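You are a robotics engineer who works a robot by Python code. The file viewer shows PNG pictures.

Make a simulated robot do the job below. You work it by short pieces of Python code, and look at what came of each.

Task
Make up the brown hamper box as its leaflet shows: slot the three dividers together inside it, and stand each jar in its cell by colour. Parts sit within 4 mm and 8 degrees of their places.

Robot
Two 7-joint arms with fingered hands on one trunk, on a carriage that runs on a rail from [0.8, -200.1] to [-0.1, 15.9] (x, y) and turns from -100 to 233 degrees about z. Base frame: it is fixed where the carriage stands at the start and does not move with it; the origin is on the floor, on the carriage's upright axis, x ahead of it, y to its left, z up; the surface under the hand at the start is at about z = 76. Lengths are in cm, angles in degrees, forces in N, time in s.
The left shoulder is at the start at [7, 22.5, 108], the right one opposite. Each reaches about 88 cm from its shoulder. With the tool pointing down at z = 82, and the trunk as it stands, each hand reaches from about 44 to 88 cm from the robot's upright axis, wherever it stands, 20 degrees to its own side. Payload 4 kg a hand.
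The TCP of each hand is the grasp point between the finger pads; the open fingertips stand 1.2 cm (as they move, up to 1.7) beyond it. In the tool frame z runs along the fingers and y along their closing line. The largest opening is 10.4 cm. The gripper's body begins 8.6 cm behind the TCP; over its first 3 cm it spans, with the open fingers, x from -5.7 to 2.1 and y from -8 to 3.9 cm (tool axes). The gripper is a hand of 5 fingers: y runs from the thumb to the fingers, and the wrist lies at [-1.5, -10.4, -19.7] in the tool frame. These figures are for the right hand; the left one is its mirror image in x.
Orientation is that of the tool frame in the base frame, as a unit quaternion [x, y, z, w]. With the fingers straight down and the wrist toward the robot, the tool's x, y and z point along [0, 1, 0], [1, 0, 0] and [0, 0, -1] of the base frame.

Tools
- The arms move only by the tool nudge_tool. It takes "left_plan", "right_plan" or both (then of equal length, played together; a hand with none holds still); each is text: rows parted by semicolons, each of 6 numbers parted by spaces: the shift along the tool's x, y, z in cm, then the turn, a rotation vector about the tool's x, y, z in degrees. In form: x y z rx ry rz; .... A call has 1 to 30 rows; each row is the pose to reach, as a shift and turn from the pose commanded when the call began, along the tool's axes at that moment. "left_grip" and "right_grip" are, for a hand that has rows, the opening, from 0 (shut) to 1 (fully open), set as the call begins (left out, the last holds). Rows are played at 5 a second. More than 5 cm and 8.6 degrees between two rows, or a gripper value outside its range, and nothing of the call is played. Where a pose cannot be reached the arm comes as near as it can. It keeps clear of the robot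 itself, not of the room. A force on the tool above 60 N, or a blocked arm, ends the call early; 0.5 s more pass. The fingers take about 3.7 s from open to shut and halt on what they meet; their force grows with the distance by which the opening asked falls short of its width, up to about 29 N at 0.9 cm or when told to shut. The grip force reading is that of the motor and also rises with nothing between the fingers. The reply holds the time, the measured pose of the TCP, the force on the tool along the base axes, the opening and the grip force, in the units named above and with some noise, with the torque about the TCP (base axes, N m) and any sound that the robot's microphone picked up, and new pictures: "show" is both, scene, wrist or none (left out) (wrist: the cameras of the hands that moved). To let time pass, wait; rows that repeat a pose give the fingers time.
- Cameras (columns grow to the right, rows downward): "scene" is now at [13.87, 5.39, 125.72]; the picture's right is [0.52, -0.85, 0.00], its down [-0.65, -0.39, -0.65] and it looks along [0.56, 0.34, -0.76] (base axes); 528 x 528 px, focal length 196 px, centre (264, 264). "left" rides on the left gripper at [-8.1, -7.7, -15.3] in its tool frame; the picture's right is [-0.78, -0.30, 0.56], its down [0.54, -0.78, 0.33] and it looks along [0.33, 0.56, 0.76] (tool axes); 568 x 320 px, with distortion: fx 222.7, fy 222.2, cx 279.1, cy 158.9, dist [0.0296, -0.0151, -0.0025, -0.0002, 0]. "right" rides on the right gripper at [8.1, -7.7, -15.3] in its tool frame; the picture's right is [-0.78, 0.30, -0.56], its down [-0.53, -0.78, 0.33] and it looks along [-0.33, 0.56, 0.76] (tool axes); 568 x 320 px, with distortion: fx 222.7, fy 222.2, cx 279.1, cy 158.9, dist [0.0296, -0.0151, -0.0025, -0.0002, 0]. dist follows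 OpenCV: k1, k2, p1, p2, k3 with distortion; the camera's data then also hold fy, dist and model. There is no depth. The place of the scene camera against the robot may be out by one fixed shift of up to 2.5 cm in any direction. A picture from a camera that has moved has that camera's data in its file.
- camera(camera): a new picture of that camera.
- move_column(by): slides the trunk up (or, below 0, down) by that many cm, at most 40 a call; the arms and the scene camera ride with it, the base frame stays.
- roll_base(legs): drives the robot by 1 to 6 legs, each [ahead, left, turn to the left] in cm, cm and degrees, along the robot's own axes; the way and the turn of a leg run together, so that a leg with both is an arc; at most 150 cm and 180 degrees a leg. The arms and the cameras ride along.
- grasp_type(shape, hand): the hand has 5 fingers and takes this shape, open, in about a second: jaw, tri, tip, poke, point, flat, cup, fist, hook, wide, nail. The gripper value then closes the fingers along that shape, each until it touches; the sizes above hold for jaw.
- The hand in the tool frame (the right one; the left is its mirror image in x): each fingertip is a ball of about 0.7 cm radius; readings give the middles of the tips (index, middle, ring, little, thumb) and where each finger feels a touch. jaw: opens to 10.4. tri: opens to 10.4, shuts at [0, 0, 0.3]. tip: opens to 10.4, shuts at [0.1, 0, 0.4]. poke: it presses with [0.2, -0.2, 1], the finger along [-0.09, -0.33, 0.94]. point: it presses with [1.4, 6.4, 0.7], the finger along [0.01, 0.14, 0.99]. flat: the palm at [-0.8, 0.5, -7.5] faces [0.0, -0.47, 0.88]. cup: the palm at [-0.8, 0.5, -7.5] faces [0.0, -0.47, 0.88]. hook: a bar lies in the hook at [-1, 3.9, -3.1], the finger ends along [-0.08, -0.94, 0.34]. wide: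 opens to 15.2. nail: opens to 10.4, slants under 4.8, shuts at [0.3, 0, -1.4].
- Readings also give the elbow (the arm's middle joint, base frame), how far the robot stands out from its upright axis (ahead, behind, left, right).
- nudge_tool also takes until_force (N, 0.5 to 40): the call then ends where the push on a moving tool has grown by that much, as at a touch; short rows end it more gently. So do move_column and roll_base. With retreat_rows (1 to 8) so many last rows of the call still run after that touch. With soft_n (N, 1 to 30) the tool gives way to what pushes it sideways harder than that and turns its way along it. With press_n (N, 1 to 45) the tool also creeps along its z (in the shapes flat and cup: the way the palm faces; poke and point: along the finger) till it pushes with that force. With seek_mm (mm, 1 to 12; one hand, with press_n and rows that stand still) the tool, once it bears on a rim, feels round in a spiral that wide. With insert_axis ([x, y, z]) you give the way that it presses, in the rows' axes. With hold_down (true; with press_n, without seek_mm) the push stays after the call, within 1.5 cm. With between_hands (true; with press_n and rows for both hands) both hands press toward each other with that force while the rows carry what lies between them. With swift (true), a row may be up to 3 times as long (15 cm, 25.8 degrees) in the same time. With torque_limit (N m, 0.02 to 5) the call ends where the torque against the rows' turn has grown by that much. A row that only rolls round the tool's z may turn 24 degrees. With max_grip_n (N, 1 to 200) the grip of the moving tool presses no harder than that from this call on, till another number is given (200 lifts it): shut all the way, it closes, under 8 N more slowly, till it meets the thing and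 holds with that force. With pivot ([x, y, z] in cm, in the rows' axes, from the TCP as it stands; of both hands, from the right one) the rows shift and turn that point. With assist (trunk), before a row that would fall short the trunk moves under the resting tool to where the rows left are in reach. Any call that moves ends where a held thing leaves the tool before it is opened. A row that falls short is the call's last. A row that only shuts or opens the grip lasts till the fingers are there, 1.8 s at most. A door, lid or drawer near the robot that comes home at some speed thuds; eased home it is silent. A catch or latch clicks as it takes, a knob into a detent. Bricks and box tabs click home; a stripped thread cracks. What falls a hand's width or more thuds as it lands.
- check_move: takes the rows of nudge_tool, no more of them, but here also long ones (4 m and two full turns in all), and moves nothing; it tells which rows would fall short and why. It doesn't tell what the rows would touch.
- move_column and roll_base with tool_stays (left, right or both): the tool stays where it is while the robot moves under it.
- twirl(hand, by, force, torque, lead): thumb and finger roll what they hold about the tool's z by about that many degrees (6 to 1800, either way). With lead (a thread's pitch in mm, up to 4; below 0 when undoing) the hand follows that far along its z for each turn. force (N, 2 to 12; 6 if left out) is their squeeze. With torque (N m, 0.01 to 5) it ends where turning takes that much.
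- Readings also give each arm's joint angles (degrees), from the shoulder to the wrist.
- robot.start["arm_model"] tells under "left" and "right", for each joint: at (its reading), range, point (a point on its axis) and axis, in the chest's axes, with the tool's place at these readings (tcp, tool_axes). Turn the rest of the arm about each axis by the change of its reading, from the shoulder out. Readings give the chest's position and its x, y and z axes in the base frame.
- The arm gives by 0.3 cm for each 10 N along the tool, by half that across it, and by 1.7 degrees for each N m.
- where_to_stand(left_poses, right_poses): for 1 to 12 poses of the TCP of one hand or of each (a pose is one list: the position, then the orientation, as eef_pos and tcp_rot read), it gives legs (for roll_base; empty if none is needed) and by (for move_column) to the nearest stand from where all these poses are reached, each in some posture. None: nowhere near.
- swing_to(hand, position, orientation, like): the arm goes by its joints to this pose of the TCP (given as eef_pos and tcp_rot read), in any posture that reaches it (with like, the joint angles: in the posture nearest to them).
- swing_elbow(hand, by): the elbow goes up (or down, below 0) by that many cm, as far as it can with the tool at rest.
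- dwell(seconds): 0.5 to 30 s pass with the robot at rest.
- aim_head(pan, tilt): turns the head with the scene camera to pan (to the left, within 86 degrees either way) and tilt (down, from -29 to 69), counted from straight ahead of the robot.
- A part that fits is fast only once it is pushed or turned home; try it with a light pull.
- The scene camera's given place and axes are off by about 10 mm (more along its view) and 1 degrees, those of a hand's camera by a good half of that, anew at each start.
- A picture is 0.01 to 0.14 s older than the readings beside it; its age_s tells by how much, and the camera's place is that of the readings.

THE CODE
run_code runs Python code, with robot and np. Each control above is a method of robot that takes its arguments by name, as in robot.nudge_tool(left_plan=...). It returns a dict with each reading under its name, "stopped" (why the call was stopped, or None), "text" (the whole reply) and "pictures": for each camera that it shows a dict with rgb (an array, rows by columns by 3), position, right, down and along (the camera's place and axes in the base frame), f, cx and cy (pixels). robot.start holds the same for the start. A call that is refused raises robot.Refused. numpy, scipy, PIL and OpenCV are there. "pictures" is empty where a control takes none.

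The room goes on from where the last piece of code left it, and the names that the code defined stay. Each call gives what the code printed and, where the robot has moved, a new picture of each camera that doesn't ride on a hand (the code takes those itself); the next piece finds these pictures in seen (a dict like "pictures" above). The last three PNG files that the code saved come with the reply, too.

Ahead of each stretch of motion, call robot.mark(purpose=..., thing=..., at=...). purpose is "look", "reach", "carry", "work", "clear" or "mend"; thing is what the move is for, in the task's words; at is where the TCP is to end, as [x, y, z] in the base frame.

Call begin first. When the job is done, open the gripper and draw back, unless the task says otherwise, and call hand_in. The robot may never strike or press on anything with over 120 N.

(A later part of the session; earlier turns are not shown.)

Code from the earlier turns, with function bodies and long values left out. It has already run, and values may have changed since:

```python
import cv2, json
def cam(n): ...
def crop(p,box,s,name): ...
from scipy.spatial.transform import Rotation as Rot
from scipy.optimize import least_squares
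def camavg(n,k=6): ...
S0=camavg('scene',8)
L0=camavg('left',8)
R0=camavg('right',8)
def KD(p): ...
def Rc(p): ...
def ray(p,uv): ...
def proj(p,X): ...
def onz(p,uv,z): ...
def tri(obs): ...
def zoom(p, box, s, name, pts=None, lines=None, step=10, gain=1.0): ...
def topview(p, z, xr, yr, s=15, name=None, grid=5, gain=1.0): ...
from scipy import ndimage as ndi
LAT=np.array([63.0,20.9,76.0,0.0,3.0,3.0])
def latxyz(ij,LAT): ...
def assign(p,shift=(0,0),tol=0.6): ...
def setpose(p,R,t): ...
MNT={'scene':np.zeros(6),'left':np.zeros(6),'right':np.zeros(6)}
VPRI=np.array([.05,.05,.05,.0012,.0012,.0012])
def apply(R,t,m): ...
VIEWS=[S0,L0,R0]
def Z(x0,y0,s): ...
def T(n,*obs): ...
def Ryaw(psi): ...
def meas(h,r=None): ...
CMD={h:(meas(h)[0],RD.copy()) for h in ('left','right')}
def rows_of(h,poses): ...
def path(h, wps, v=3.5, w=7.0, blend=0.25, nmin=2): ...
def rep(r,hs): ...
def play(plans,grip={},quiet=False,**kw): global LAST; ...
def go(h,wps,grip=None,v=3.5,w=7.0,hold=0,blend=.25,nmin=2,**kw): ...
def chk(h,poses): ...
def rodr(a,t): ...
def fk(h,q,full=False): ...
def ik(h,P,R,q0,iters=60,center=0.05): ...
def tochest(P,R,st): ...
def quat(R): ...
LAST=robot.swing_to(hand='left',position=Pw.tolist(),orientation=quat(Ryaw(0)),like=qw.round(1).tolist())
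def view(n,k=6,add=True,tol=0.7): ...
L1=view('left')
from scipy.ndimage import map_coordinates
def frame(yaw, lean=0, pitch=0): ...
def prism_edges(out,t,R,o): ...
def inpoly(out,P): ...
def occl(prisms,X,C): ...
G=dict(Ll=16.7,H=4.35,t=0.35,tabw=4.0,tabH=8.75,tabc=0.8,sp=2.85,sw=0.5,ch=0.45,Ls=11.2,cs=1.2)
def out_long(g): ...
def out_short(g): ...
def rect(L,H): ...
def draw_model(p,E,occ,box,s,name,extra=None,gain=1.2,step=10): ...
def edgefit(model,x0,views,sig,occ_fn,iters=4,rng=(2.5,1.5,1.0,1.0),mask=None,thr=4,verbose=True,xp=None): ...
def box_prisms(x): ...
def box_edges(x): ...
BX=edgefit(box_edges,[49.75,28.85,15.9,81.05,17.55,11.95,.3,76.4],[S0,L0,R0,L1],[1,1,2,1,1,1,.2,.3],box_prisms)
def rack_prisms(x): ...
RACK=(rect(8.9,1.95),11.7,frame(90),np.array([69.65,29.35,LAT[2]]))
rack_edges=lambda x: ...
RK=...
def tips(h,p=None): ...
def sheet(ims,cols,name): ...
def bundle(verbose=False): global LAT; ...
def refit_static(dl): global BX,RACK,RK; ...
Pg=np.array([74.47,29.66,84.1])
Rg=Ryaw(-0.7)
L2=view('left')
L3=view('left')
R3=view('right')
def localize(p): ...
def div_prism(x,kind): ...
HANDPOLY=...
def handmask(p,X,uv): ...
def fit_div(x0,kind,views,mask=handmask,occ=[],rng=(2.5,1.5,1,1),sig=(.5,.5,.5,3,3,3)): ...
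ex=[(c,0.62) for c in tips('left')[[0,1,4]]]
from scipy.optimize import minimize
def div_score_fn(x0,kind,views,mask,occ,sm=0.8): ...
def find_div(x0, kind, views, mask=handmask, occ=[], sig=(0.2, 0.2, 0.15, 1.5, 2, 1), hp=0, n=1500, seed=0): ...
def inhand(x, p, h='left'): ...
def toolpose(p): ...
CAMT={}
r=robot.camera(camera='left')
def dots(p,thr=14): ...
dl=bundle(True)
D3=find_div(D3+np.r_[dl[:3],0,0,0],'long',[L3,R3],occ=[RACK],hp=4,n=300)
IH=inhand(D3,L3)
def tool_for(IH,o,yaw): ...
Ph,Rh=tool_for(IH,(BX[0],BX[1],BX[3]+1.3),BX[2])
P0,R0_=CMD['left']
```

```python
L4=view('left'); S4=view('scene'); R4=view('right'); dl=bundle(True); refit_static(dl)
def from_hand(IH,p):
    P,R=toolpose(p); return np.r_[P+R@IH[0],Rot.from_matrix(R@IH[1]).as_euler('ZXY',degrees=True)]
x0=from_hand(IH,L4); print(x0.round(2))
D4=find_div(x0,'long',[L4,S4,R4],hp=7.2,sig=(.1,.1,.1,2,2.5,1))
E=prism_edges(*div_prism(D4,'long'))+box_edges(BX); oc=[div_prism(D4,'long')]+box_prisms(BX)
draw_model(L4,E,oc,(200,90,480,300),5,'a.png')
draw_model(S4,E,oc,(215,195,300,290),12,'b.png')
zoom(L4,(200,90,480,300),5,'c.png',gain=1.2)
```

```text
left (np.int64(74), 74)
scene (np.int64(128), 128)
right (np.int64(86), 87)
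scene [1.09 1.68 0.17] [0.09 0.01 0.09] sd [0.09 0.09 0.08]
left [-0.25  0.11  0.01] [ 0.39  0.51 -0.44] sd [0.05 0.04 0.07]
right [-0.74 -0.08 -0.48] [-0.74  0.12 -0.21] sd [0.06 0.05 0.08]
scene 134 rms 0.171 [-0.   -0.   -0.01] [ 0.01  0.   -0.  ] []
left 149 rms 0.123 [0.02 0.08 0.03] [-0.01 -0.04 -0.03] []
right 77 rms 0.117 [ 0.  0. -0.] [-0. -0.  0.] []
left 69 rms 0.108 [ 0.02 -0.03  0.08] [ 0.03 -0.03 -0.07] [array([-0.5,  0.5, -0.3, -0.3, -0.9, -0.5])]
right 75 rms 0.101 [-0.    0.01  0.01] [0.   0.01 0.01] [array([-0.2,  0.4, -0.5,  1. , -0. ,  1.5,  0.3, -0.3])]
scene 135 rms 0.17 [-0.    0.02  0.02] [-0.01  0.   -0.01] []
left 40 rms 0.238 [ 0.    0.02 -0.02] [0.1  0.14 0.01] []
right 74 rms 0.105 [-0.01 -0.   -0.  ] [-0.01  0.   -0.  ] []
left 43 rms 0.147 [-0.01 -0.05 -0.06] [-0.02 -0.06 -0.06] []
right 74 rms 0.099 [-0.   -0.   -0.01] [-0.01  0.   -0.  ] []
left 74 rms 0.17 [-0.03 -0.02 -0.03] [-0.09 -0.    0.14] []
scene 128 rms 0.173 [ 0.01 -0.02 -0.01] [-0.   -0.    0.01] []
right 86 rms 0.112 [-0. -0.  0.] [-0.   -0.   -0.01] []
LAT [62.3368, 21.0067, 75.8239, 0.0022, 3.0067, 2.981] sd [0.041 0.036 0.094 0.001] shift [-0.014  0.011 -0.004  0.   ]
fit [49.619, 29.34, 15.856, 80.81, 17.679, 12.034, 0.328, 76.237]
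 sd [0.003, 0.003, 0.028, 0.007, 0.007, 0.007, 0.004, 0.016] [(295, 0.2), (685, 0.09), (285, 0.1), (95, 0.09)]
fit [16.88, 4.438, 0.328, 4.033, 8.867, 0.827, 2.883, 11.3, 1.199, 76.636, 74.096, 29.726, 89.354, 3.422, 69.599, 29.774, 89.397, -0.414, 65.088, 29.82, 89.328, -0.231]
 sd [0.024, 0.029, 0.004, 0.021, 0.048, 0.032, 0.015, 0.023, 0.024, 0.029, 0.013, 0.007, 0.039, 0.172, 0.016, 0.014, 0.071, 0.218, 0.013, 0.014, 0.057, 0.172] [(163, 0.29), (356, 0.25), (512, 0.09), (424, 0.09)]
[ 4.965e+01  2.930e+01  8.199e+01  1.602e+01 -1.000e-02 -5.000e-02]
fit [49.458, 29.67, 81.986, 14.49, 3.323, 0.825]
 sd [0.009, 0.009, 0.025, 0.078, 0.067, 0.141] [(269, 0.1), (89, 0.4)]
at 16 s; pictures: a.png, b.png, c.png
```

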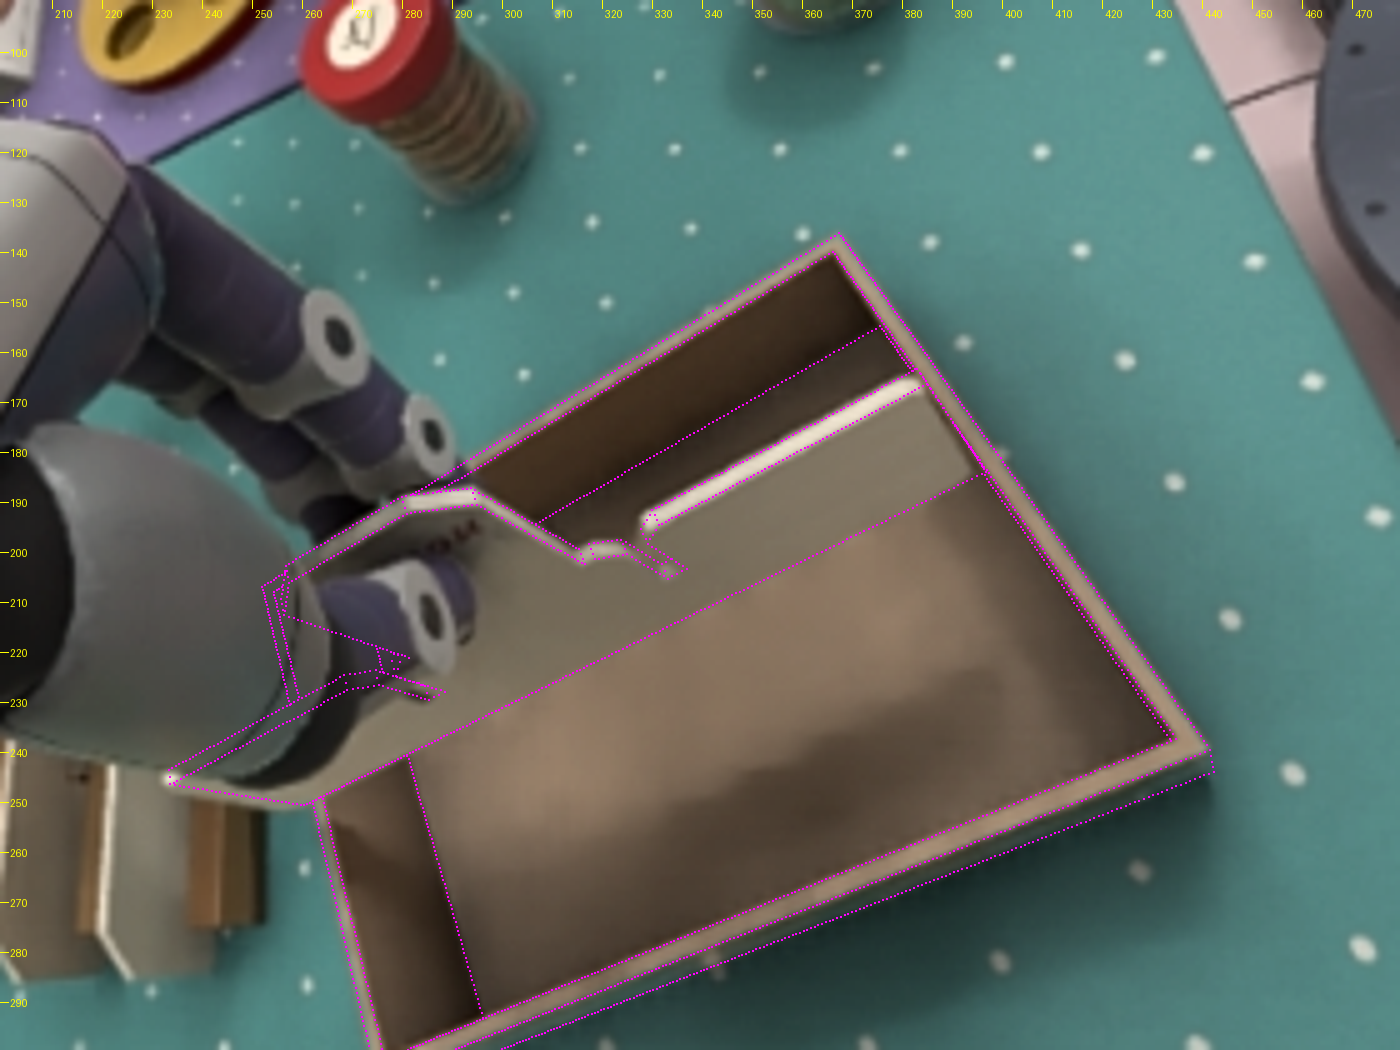

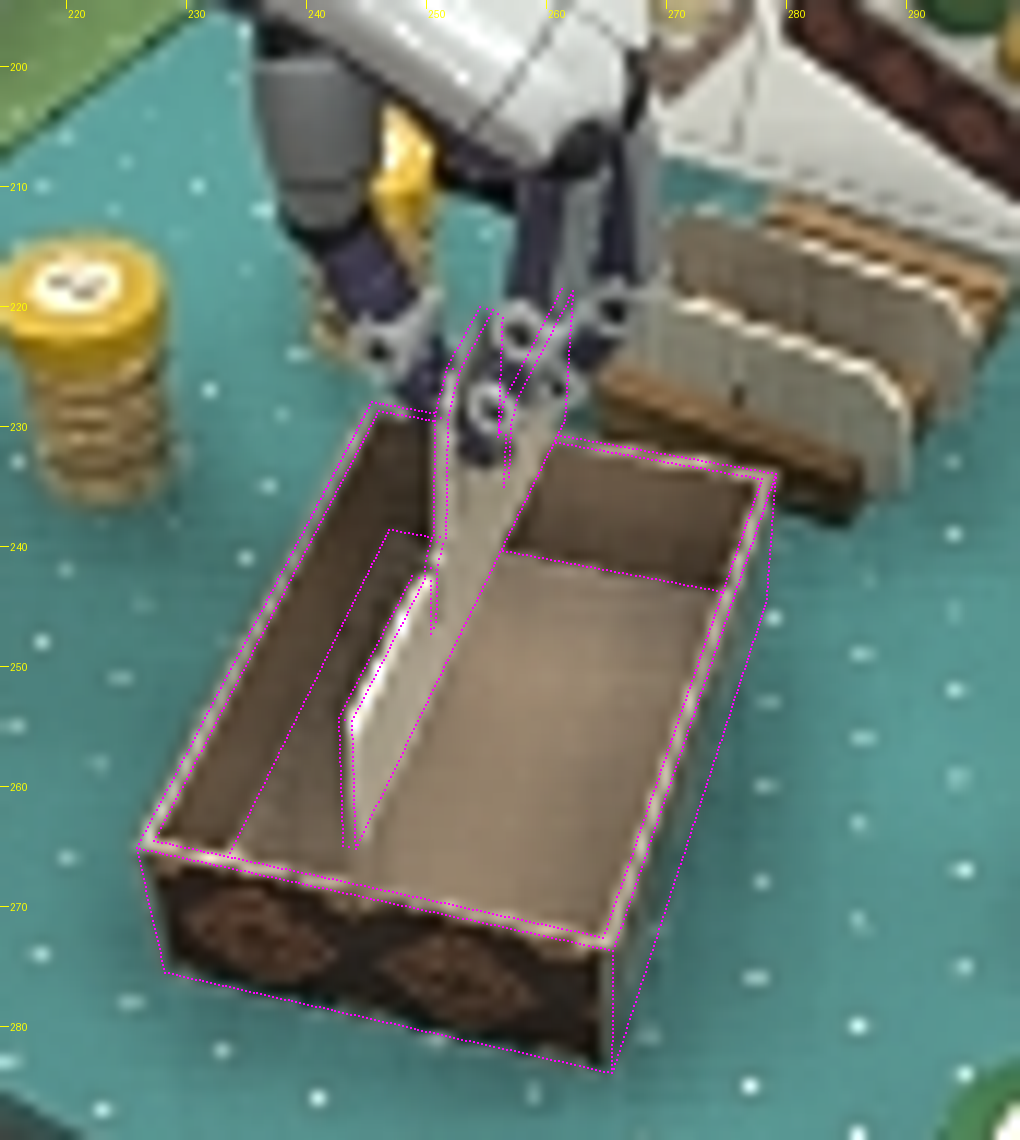

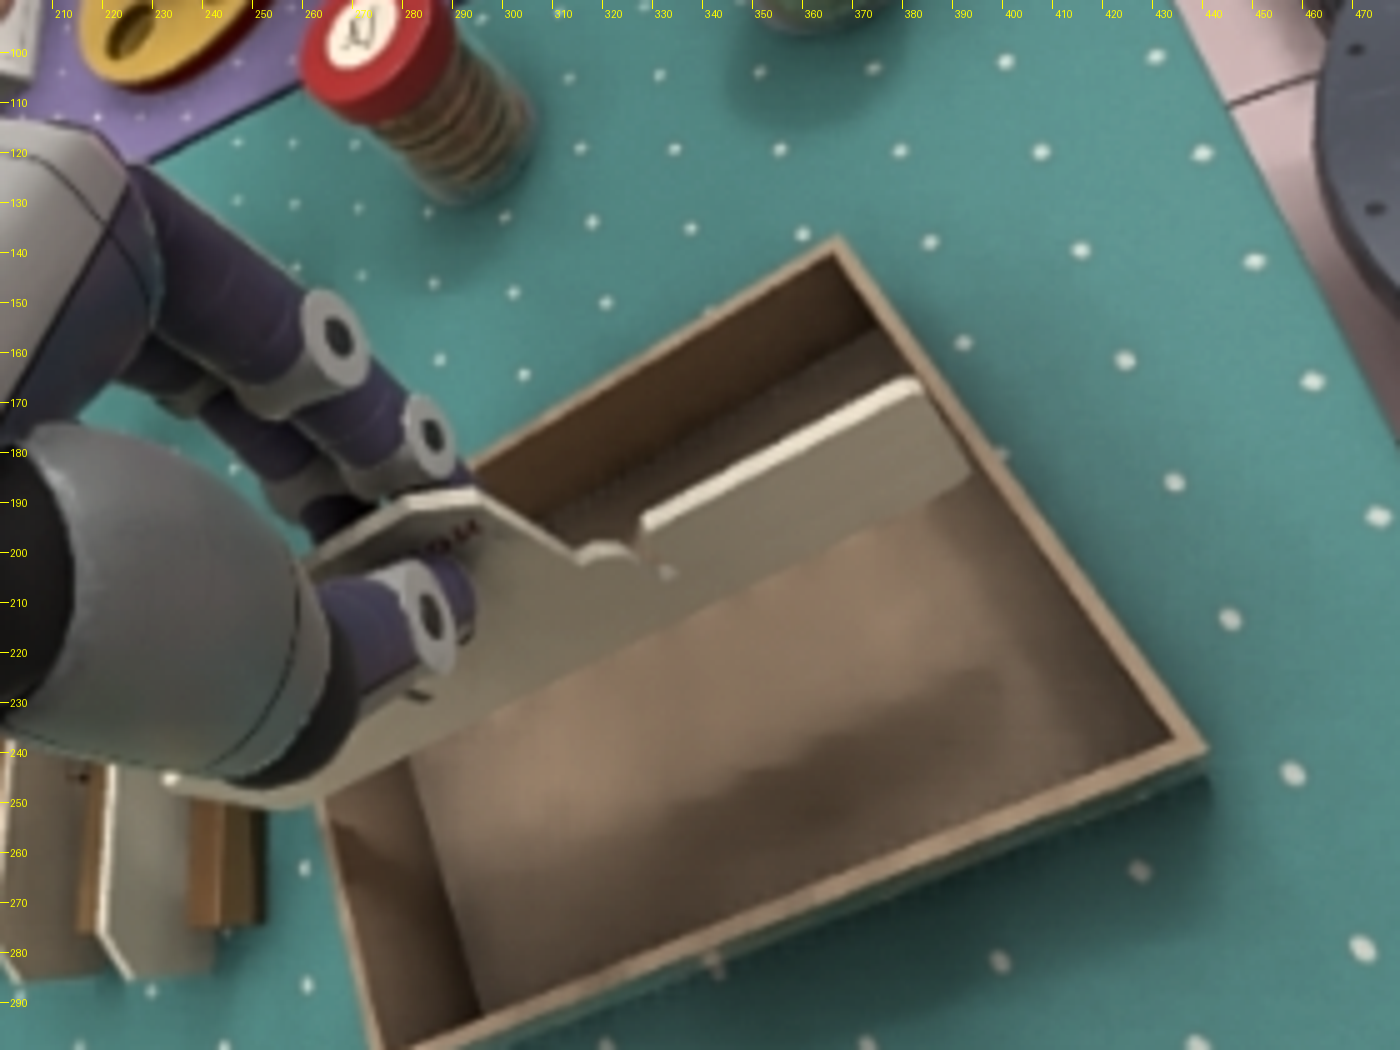

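```python
from scipy.spatial import cKDTree
G.update(Ll=16.84,H=4.42,tabH=8.85,Ls=11.25)
def edgefit(model,x0,views,sig,occ_fn,iters=4,rng=(2.5,1.5,1.0,1.0),mask=None,thr=4,verbose=True,xp=None,avoid=None,extra=None):
    x=np.array(x0,float); xp=x.copy() if xp is None else np.array(xp,float); sig=np.array(sig,float)
    for it in range(iters):
        E=np.array(model(x)); occ=occ_fn(x); obs=[]
        for p in views:
            idx=[];ts=[]
            for k,(a,b) in enumerate(E):
                Lp=np.linalg.norm(proj(p,a)-proj(p,b)); 
                if not np.isfinite(Lp) or Lp>1500: continue
                n=int((Lp-1.5)/1.5)
                if n>=1: idx+=[k]*n; ts+=list((np.arange(n)+1)/(n+1))
            if not idx: continue
            idx=np.array(idx); ts=np.array(ts)[:,None]
            X=E[idx,0]*(1-ts)+E[idx,1]*ts; uv=proj(p,X); H,W=p['rgb'].shape[:2]
            Xc=(X-p['position'])@Rc(p)
            ok=~occl(occ,X,p['position'])&(uv[:,0]>3)&(uv[:,0]<W-4)&(uv[:,1]>3)&(uv[:,1]<H-4)&(np.hypot(Xc[:,0],Xc[:,1])<1.9*Xc[:,2])
            if mask is not None: ok&=mask(p,X,uv)
            idx,ts,X,uv=idx[ok],ts[ok],X[ok],uv[ok]
            if len(X)==0: continue
            tg=proj(p,X+1e-3*(E[idx,1]-E[idx,0]))-uv; tg/=np.linalg.norm(tg,axis=1)[:,None]; nn=np.c_[-tg[:,1],tg[:,0]]
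            r_=rng[min(it,len(rng)-1)]; ss=np.arange(-r_-.25,r_+.26,0.05)
            if 'spl' not in p: p['spl']=[ndi.spline_filter(p['rgb'][...,c].astype(float)) for c in range(3)]
            prof=0
            for o in (-.6,0,.6):
                Q=uv[:,None,:]+ss[None,:,None]*nn[:,None,:]+o*tg[:,None,:]
                prof=prof+np.stack([map_coordinates(c,[Q[...,1],Q[...,0]],prefilter=False,mode='nearest') for c in p['spl']],-1)/3
            g=np.linalg.norm(prof[:,10:]-prof[:,:-10],axis=-1)*2; sm=ss[5:-5]
            ismax=np.zeros_like(g,bool); ismax[:,1:-1]=(g[:,1:-1]>=g[:,:-2])&(g[:,1:-1]>g[:,2:])
            if avoid is not None:
                A=np.concatenate([np.linspace(a,b,int(np.linalg.norm(b-a)/0.05)+2) for a,b in avoid]); A=A[~occl(occ,A,p['position'])]
                dd=cKDTree(np.clip(proj(p,A),-1e4,1e4)).query(uv[:,None,:]+sm[None,:,None]*nn[:,None,:])[0]; ismax&=dd>0.9
            sc=np.where(ismax,g*np.exp(-.5*(sm/r_)**2),0); k=sc.argmax(1); ok=sc.max(1)>thr
            obs.append((p,idx[ok],ts[ok],(uv+sm[k][:,None]*nn)[ok],nn[ok]))
        def res(x,raw=False):
            E=np.array(model(x)); o=[]
            for p,idx,ts,m,nn in obs:
                if len(idx)==0: o.append(np.zeros(0)); continue
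                e=((proj(p,E[idx,0]*(1-ts)+E[idx,1]*ts)-m)*nn).sum(1)
                o.append(e if raw else np.sign(e)*np.sqrt(np.log1p((e/0.4)**2)))
            return o if raw else np.concatenate(o+[(x-xp)/sig]+([extra(x)] if extra else []))
        r=least_squares(res,x,x_scale=sig); x=r.x
    if verbose:
        print('fit',x.round(3).tolist()); print(' sd',np.sqrt(np.diag(np.linalg.pinv(r.jac.T@r.jac))).round(3).tolist(),[(len(e),float(np.median(abs(e)).round(2)) if len(e) else 0) for e in res(x,True)], extra(x).round(1) if extra else '')
    return x
def handmask(p,X,uv):
    if p['name']=='left': return ~inpoly(HANDPOLY,uv)
    if 'state' not in p: return np.ones(len(X),bool)
    P,R=p['state']['left']; ok=np.ones(len(X),bool); T_=p['tips']['left']; B=[]
    for k in (0,1,4):
        sg=np.sign(T_[k][1]); B+=[(T_[k],.9),(T_[k]+[0,sg*.9,-1],1.1),(T_[k]+[0,sg*1.6,-2.3],1.2),(T_[k]+[0,sg*2.2,-3.8],1.6)]
    B+=[(np.array([1,0,-7]),3.5),(np.array([1,-2,-11]),5),(np.array([1.5,-8,-17]),6),(np.array([-8.5,-8.3,-16.3]),3)]
    d=p['position']-X; d/=np.linalg.norm(d,axis=1)[:,None]
    for c,r in B:
        w=P+R@c-X; s=(w*d).sum(1); ok&=~((s>-r)&((w*w).sum(1)-s*s<r*r))
    return ok
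def fit_div(x0,kind,views,mask=handmask,occ=[],rng=(2.5,1.5,1,1),sig=(.5,.5,.5,3,3,3),avoid=None,pts=None):
    ex=None
    if pts: ex=lambda x:np.concatenate([(proj(p,x[:3]+frame(*x[3:6])@np.array(m))-uv)/0.25 for p,m,uv in pts])
    return edgefit(lambda x:prism_edges(*div_prism(x,kind)),x0,views,sig,lambda x:[div_prism(x,kind)]+occ,mask=mask,rng=rng,iters=len(rng),avoid=avoid,extra=ex,thr=3)
z4=Z(200,90,5); Lh=G['Ll']/2; th=G['t']/2
pts=[(L4,(-Lh,th,0),z4(972,474)),(L4,(Lh,th,0),z4(296,809)),(L4,(G['sp'],0,G['H']/2),z4(424,699)),(L4,(-G['sp'],0,G['H']/2),z4(668,572))]
D4a=fit_div(D4,'long',[L4,S4],avoid=box_edges(BX),pts=pts,rng=(2.5,2,1.5,1,1))
D4b=fit_div(D4a,'long',[L4,S4],avoid=box_edges(BX),rng=(1.5,1,1))
D4c=fit_div(D4a,'long',[L4],avoid=box_edges(BX),rng=(1.5,1,1))
D4=D4b
BX4=edgefit(box_edges,BX,[S0,L0,R0,L1,L4],[1,1,2,1,1,1,.2,.3],lambda x:box_prisms(x),mask=lambda p,X,uv:handmask(p,X,uv)&((p is not L4)|~occl([div_prism(D4,'long')],X,p['position'])),rng=(1.2,1),iters=2)
E=prism_edges(*div_prism(D4,'long')); oc=[div_prism(D4,'long')]+box_prisms(BX)
draw_model(L4,E,oc,(220,140,420,270),7,'a.png')
draw_model(S4,E,oc,(230,205,280,275),14,'b.png')
print(inhand(D4,L4))
```

```text
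fit [49.687, 29.71, 81.916, 15.205, 3.356, -0.78]
 sd [0.011, 0.007, 0.022, 0.063, 0.065, 0.103] [(247, 0.1), (64, 0.1)] [ 2.1  2.  -2.6  2.5  3.2 -5.2 -0.1 -1.9]
fit [49.679, 29.706, 81.916, 15.147, 3.373, -0.742]
 sd [0.013, 0.011, 0.029, 0.091, 0.073, 0.172] [(248, 0.1), (64, 0.12)] 
fit [49.677, 29.704, 81.913, 15.129, 3.379, -0.711]
 sd [0.017, 0.026, 0.085, 0.151, 0.145, 0.298] [(248, 0.11)] 
fit [49.621, 29.34, 15.84, 80.808, 17.668, 12.032, 0.324, 76.218]
 sd [0.002, 0.002, 0.015, 0.005, 0.005, 0.004, 0.002, 0.011] [(295, 0.2), (685, 0.09), (285, 0.09), (95, 0.09), (815, 0.1)] 
(array([ 0.22573775, -0.73021626,  7.43225807]), array([[ 0.99975342,  0.01876691, -0.01187042],
       [ 0.01968236, -0.99640537,  0.08239505],
       [-0.01028145, -0.08260837, -0.99652905]]))
at 16 s; pictures: a.png, b.png
```

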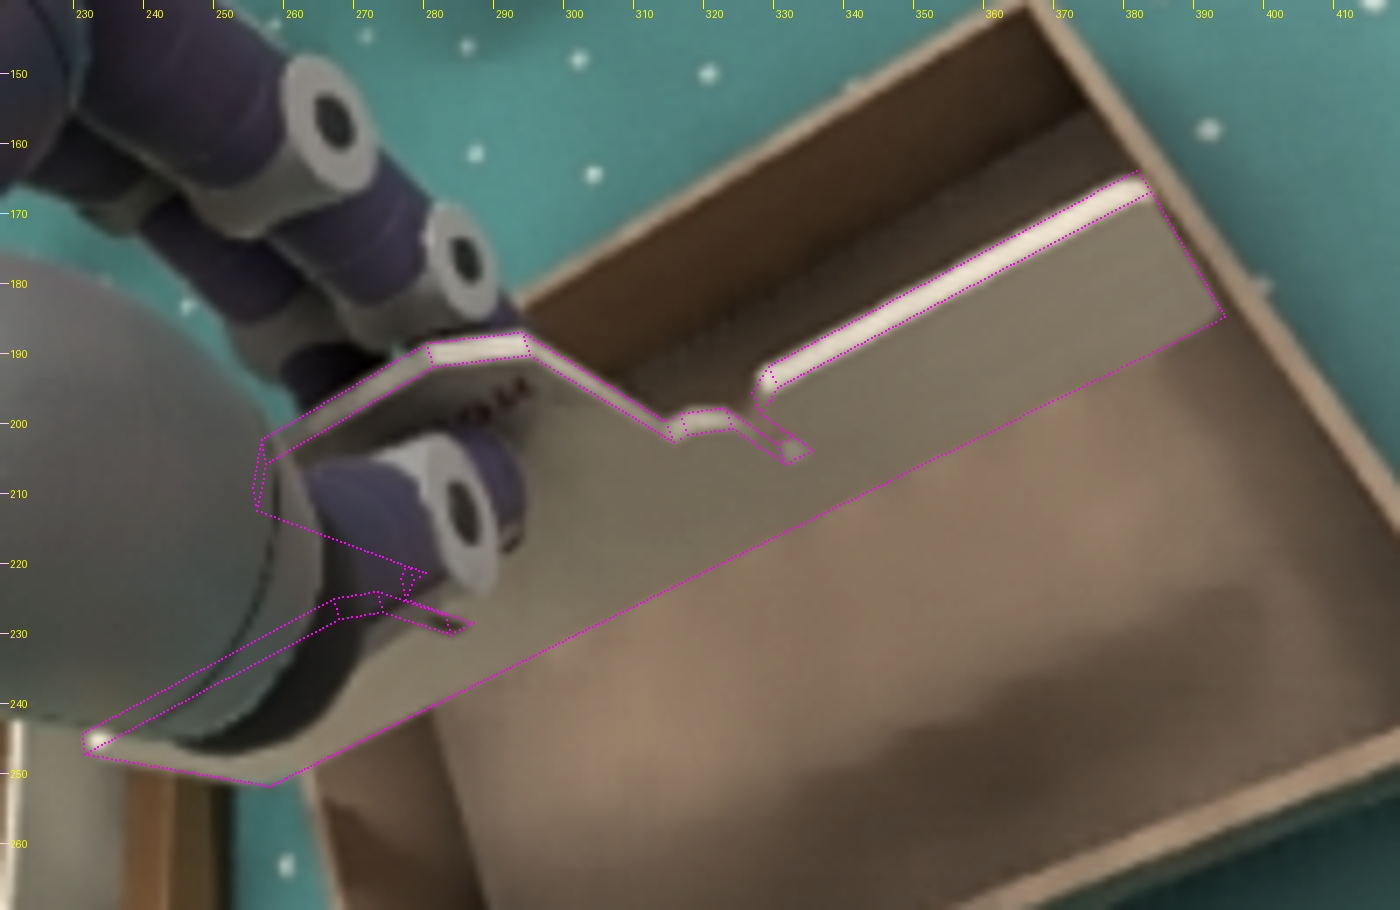

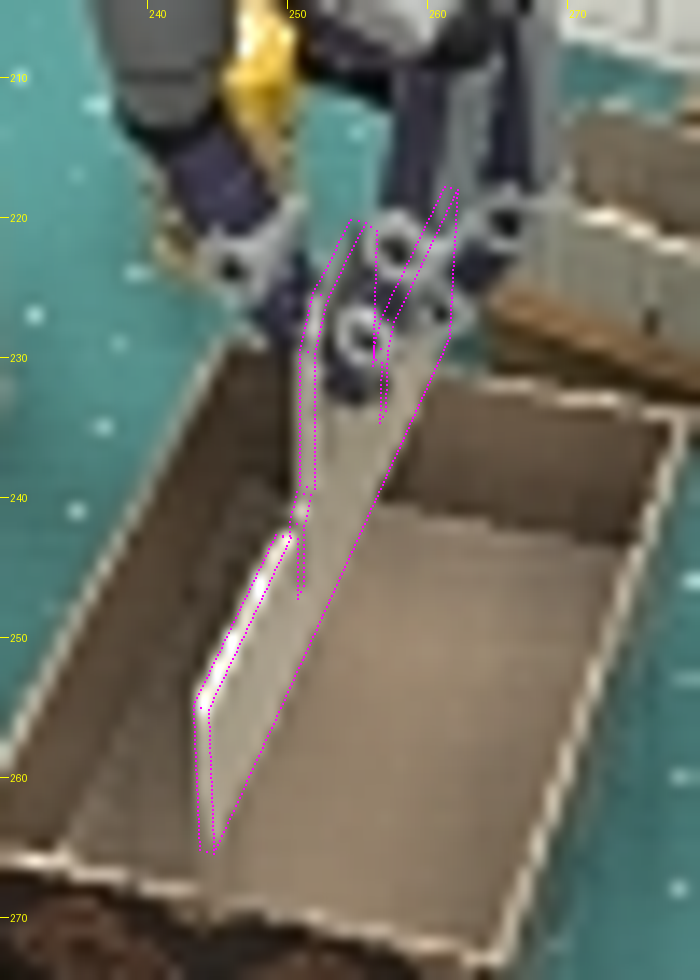

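```python
BX=BX4; IH=inhand(D4,L4)
def inbox(x,b=None):
    b=BX if b is None else b
    return np.r_[frame(b[2]).T@(x[:3]-[b[0],b[1],b[7]]),x[3]-b[2],x[4:6]].round(2)
def toolerr(p,h='left'):
    P,R=toolpose(p); print(' tool-cmd',(P-CMD[h][0]).round(2),Rot.from_matrix(R@CMD[h][1].T).as_rotvec(degrees=True).round(2))
toolerr(L4)
go('left',[tool_for(IH,(BX[0],BX[1],BX[3]+0.35),BX[2])],v=0.5,w=1.5,hold=1)
def look_div(kind,IH,occ=[],avoid=[],search=False,hp=7.2):
    Lv=view('left',add=False); Sv=view('scene',add=False); localize(Lv); localize(Sv); toolerr(Lv)
    x=from_hand(IH,Lv); oc=box_prisms(BX)+occ
    if search: x=find_div(x,kind,[Lv,Sv],occ=oc,hp=hp,sig=(.1,.1,.1,1.5,2,1),n=600)
    x=fit_div(x,kind,[Lv,Sv],occ=oc,avoid=box_edges(BX)+avoid,rng=(1.8,1.4,1,1),sig=(.2,.2,.15,1.5,1.5,1))
    print('in box frame',inbox(x)); return x,Lv,Sv
D5,L5,S5=look_div('long',IH)
E=prism_edges(*div_prism(D5,'long'))+box_edges(BX); oc=[div_prism(D5,'long')]+box_prisms(BX)
draw_model(L5,E,oc,(220,130,450,290),6,'a.png')
```

```text
tool-cmd [ 0.01 -0.03 -0.12] [ 0.   -0.05  0.18]
t 17.1 stopped: None
  left [49.39 29.22 88.68] cmd [49.52 29.19 88.63] roterr [-0.04  0.01 -0.13] F [0.1, 0.4, 0.0] T [0.04, 0.0, -0.04] w 0.0 gf 11.7 q [61.8, 71.0, -56.1, 101.8, 113.5, -70.0, -48.6] elb [18.88, 54.0, 102.81]
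   left_touch : [[-0.75, 0.04, 0.28], [0.86, 0.0, 0.35], None, None, [-0.03, -0.28, 0.33]]
   left joints allow a turn about the tool's z of : [140.0, -190.0]
left (np.int64(69), 69)
scene (np.int64(129), 129)
 loc left [-0.05  0.02 -0.02] [-0.08  0.02  0.03] rms 0.22
 loc scene [ 0.01 -0.03 -0.01] [-0.01 -0.01  0.01] rms 0.17
 tool-cmd [-0.06  0.04  0.06] [ 0.06 -0.07 -0.1 ]
fit [49.611, 29.396, 81.21, 14.481, -0.067, 0.113]
 sd [0.014, 0.011, 0.025, 0.09, 0.069, 0.167] [(245, 0.1), (65, 0.12)] 
in box frame [ 0.01  0.06  4.99 -1.36 -0.07  0.11]
at 17 s; pictures: scene, a.png
```

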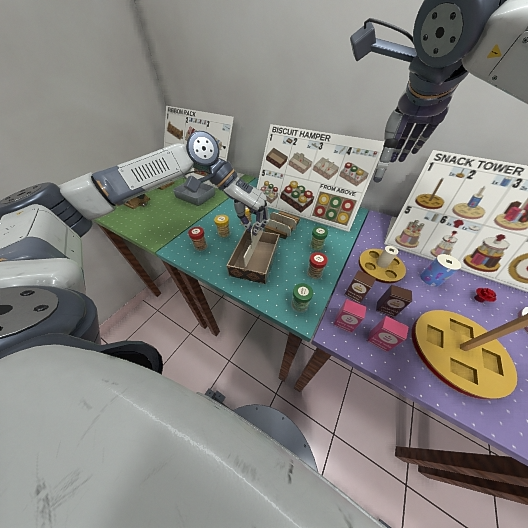

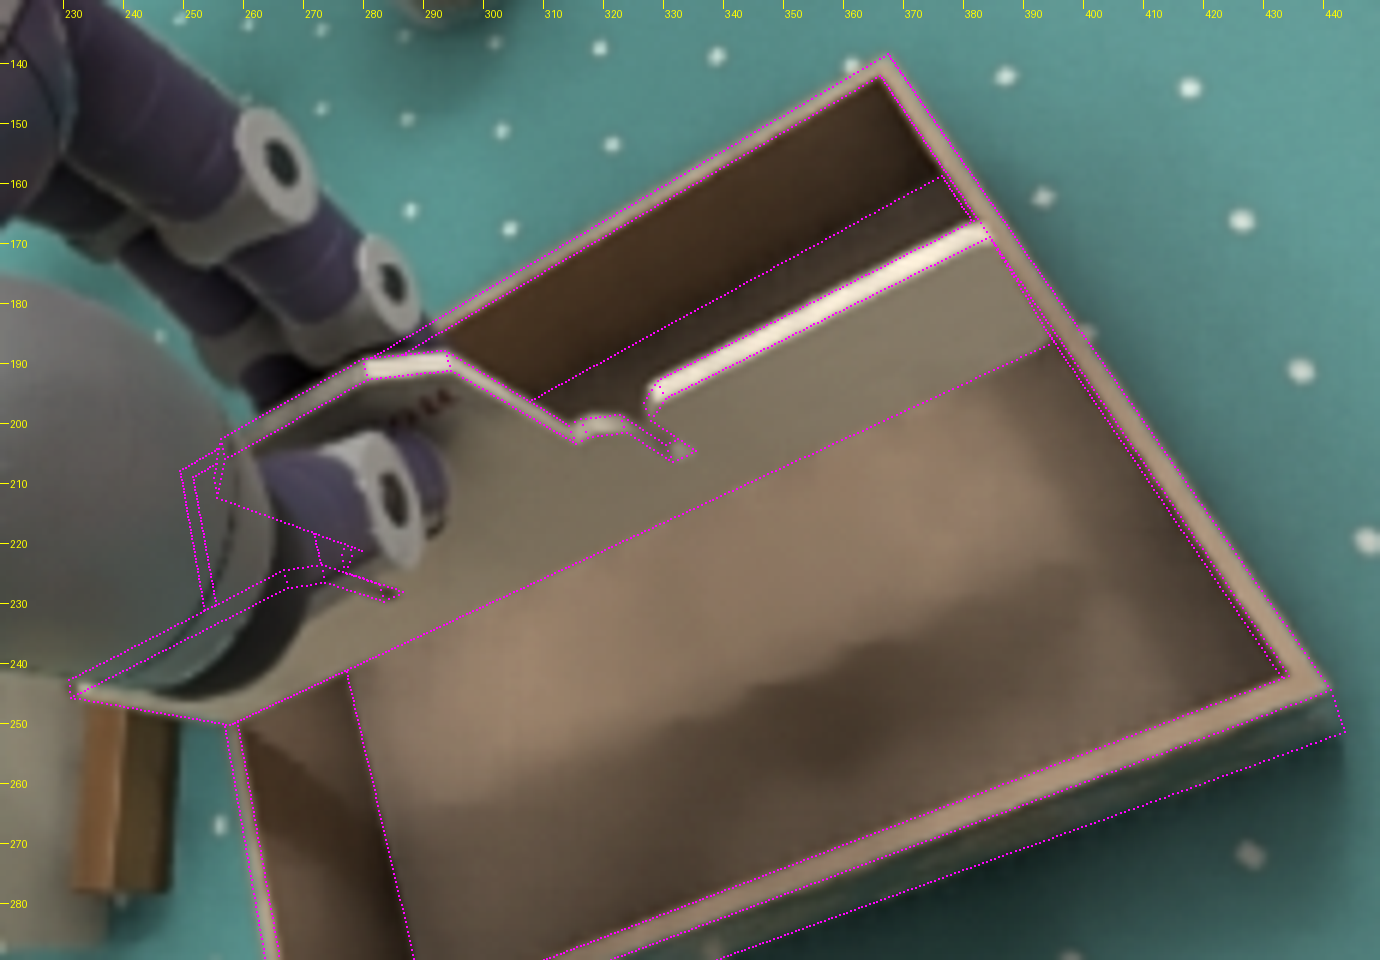

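```python
IH=inhand(D5,L5)
P0,R0_=CMD['left']
go('left',[(P0+[-0.03,0,-1.2],R0_)],v=0.4,until_force=3)
print(LAST['left_fingertips'])
D6,L6,S6=look_div('long',IH)
E=prism_edges(*div_prism(D6,'long'))+box_edges(BX); oc=[div_prism(D6,'long')]+box_prisms(BX)
draw_model(L6,E,oc,(220,130,450,290),6,'a.png')
```

```text
t 18.6 stopped: None
  left [49.5  29.07 87.42] cmd [49.49 29.19 87.43] roterr [-0.04  0.02 -0.02] F [0.1, 0.0, 1.1] T [0.01, 0.02, 0.03] w 0.0 gf 12.0 q [60.4, 70.8, -56.5, 101.7, 113.0, -68.7, -49.4] elb [18.6, 54.32, 102.88]
   left_touch : [[-0.83, -0.11, 0.33], [0.83, -0.07, 0.36], None, None, [-0.02, -0.27, 0.28]]
   left joints allow a turn about the tool's z of : [140.0, -190.0]
[[-0.87, 0.39, 0.41], [0.81, 0.44, 0.26], [2.4, -0.42, -6.61], [3.68, -0.62, -7.09], [-0.06, -0.72, 0.24]]
left (np.int64(67), 67)
scene (np.int64(132), 132)
 loc left [-0.08  0.09 -0.  ] [-0.03  0.04  0.09] rms 0.19
 loc scene [ 0.01 -0.03 -0.01] [-0.02 -0.01  0.  ] rms 0.17
 tool-cmd [ 0.03 -0.04  0.04] [ 0.06 -0.02 -0.07]
fit [49.607, 29.323, 79.979, 13.946, 0.15, 0.427]
 sd [0.013, 0.011, 0.026, 0.089, 0.071, 0.158] [(253, 0.1), (59, 0.15)] 
in box frame [-0.02 -0.01  3.76 -1.89  0.15  0.43]
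at 19 s; pictures: scene, a.png
```

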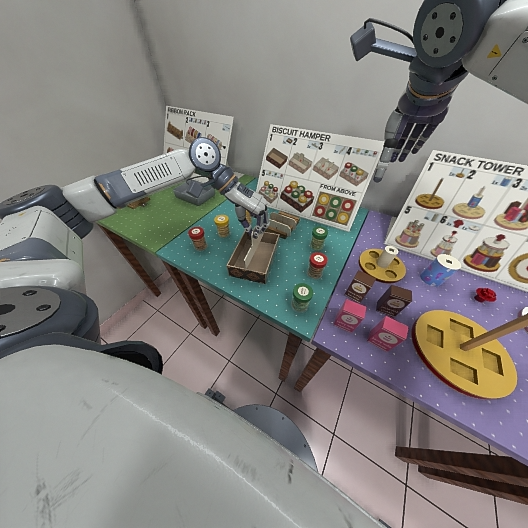

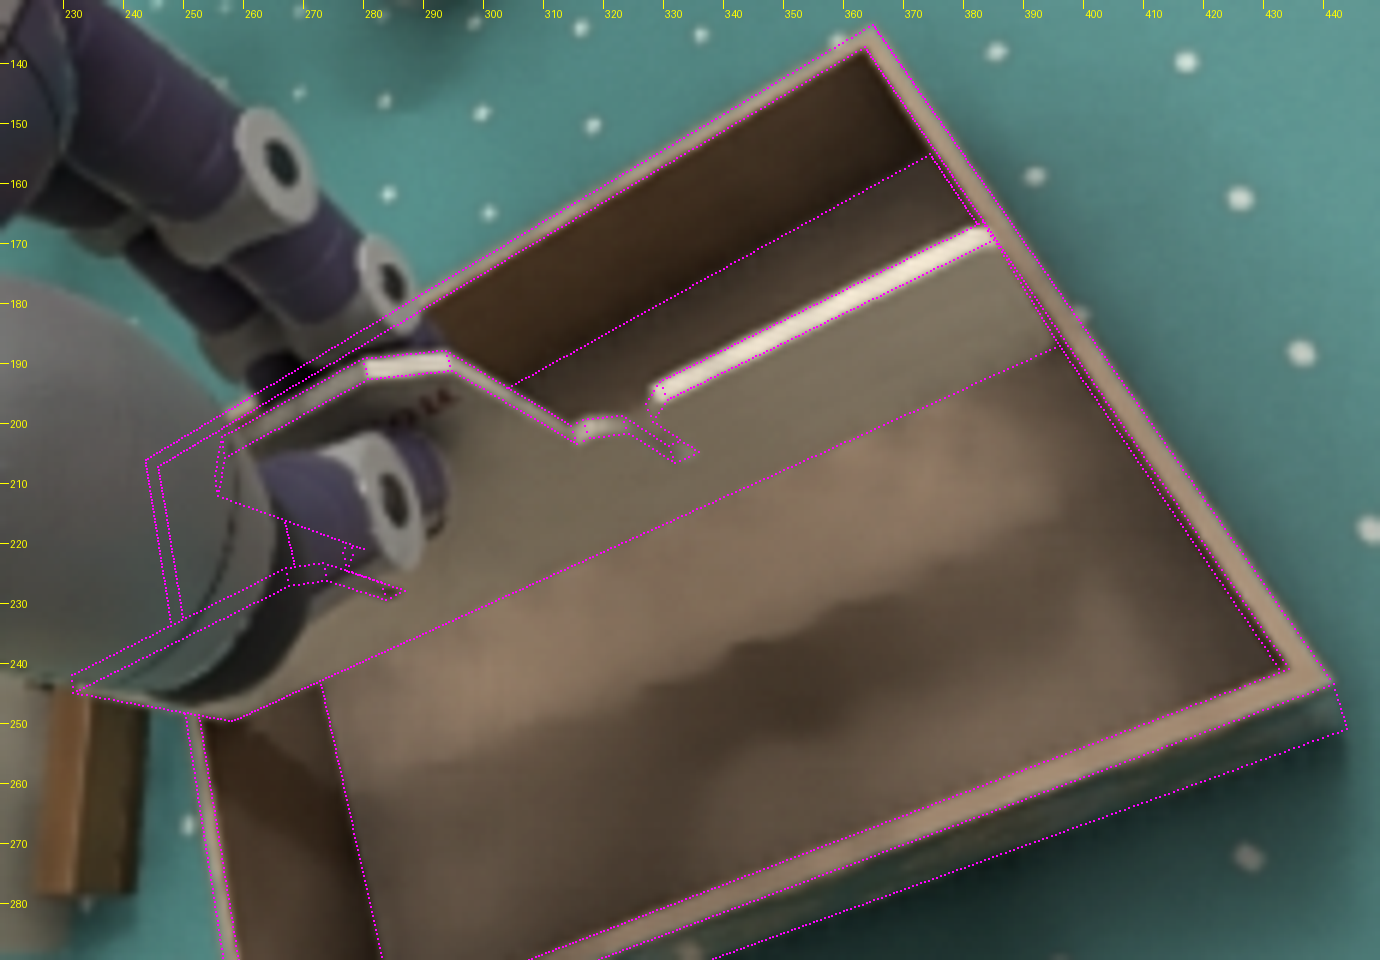

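```python
IH=inhand(D6,L6)
go('left',[tool_for(IH,(BX[0],BX[1],BX[7]+0.3),BX[2]+0.3)],v=0.5,until_force=3)
D7,L7,S7=look_div('long',IH)
E=prism_edges(*div_prism(D7,'long'))+box_edges(BX); oc=[div_prism(D7,'long')]+box_prisms(BX)
draw_model(L7,E,oc,(220,130,450,290),6,'a.png')
```

```text
t 20.8 stopped: None
  left [49.47 29.18 84.01] cmd [49.48 29.17 84.  ] roterr [-0.22 -0.04 -0.27] F [0.9, -0.7, -0.1] T [0.0, 0.01, 0.04] w 0.0 gf 12.3 q [55.9, 71.8, -57.5, 102.6, 111.5, -62.8, -50.6] elb [17.43, 54.37, 101.69]
   left_touch : [[-0.94, -0.11, 0.38], [0.91, 0.11, 0.36], None, None, [0.03, -0.29, 0.36]]
   left joints allow a turn about the tool's z of : [140.0, -190.0]
left (np.int64(67), 67)
scene (np.int64(124), 124)
 loc left [-0.11  0.04  0.02] [-0.08 -0.04  0.09] rms 0.25
 loc scene [ 0.   -0.03 -0.01] [-0.02 -0.01  0.  ] rms 0.17
 tool-cmd [-0.06  0.01  0.06] [-0.19 -0.08 -0.18]
fit [49.549, 29.33, 76.555, 15.077, 0.035, -0.072]
 sd [0.02, 0.012, 0.029, 0.103, 0.072, 0.197] [(245, 0.1), (49, 0.11)] 
in box frame [-0.07  0.01  0.34 -0.76  0.03 -0.07]
at 21 s; pictures: scene, a.png
```

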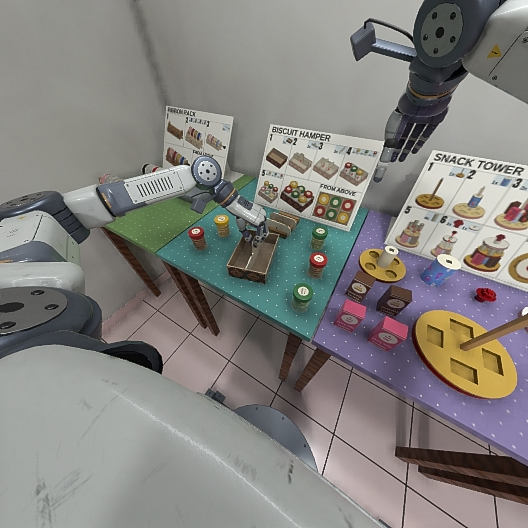

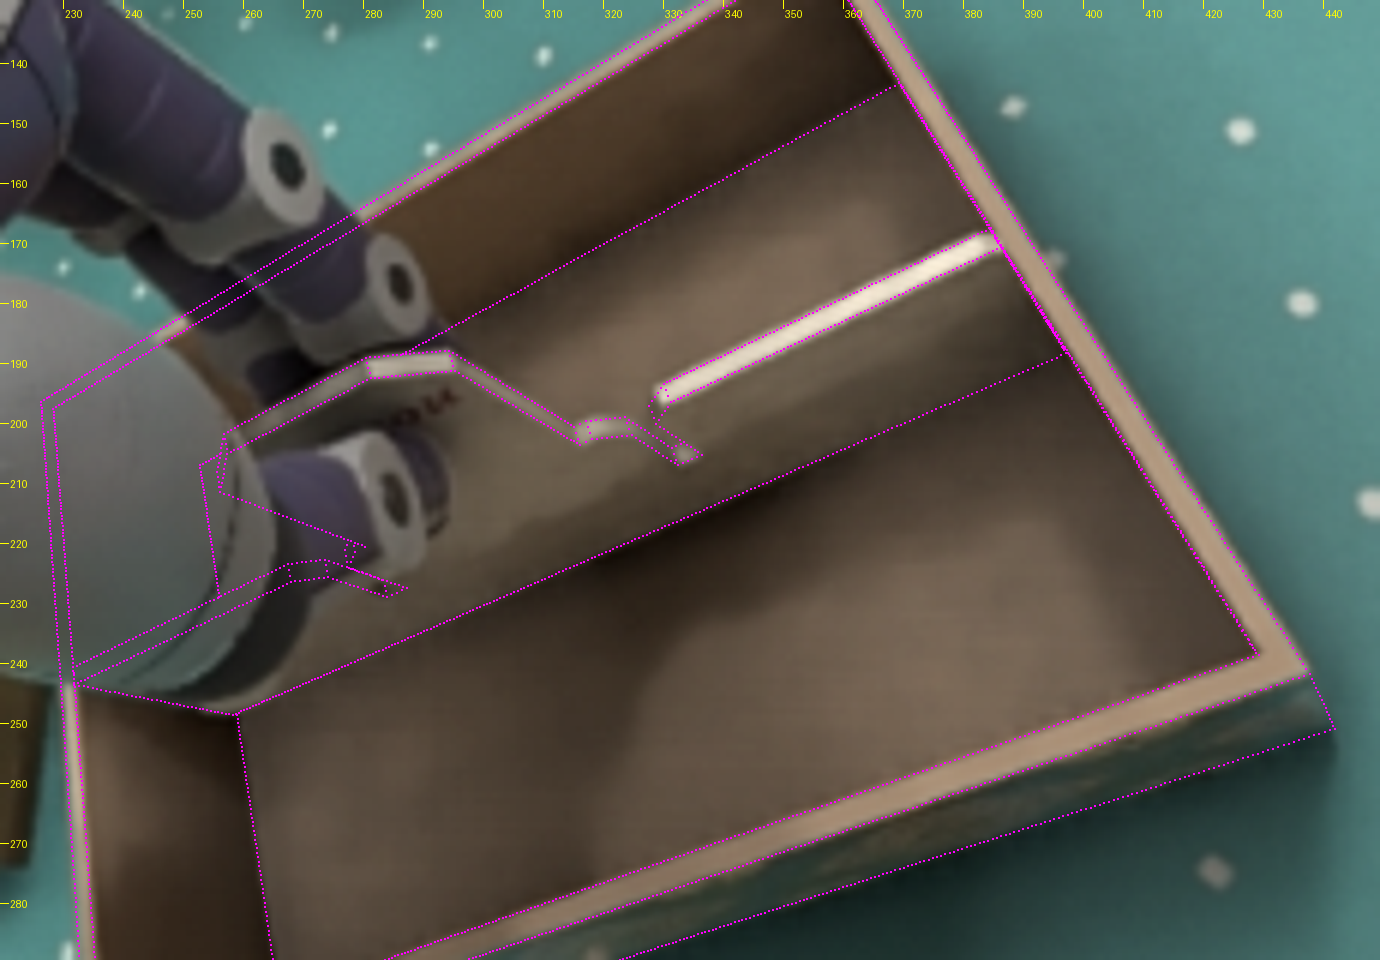

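```python
IH=inhand(D7,L7)
go('left',[tool_for(IH,(BX[0]+0.01,BX[1],BX[7]-0.1),BX[2]+0.15)],v=0.15,w=0.4,hold=2,until_force=2.5)
D8,L8,S8=look_div('long',IH)
E=prism_edges(*div_prism(D8,'long'))+box_edges(BX); oc=[div_prism(D8,'long')]+box_prisms(BX)
draw_model(L8,E,oc,(220,130,450,290),6,'a.png')
```

```text
t 22.4 stopped: None
  left [49.47 29.19 83.68] cmd [49.52 29.2  83.62] roterr [ 0.03 -0.09  0.06] F [-0.1, -0.2, 0.9] T [0.03, 0.0, -0.02] w 0.0 gf 11.6 q [55.5, 72.0, -57.6, 102.8, 111.0, -61.8, -49.9] elb [17.16, 54.28, 101.85]
   left_mean force : [-0.13, 0.19, 0.98]
   left_touch : [[-0.89, -0.01, 0.38], [0.85, -0.04, 0.34], None, None, [-0.1, -0.29, 0.3]]
   right_mean force : [0.19, -0.41, -0.49]
   left joints allow a turn about the tool's z of : [140.0, -190.0]
left (np.int64(64), 64)
scene (np.int64(128), 128)
 loc left [-0.06  0.07 -0.14] [-0.06 -0.02  0.07] rms 0.18
 loc scene [ 0.01 -0.03 -0.01] [-0.01 -0.01  0.01] rms 0.17
 tool-cmd [-0.03  0.02  0.09] [ 0.06 -0.08  0.11]
fit [49.579, 29.382, 76.235, 17.291, 0.251, -0.072]
 sd [0.02, 0.013, 0.032, 0.112, 0.079, 0.211] [(249, 0.11), (43, 0.16)] 
in box frame [-0.03  0.05  0.02  1.45  0.25 -0.07]
at 22 s; pictures: scene, a.png
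```

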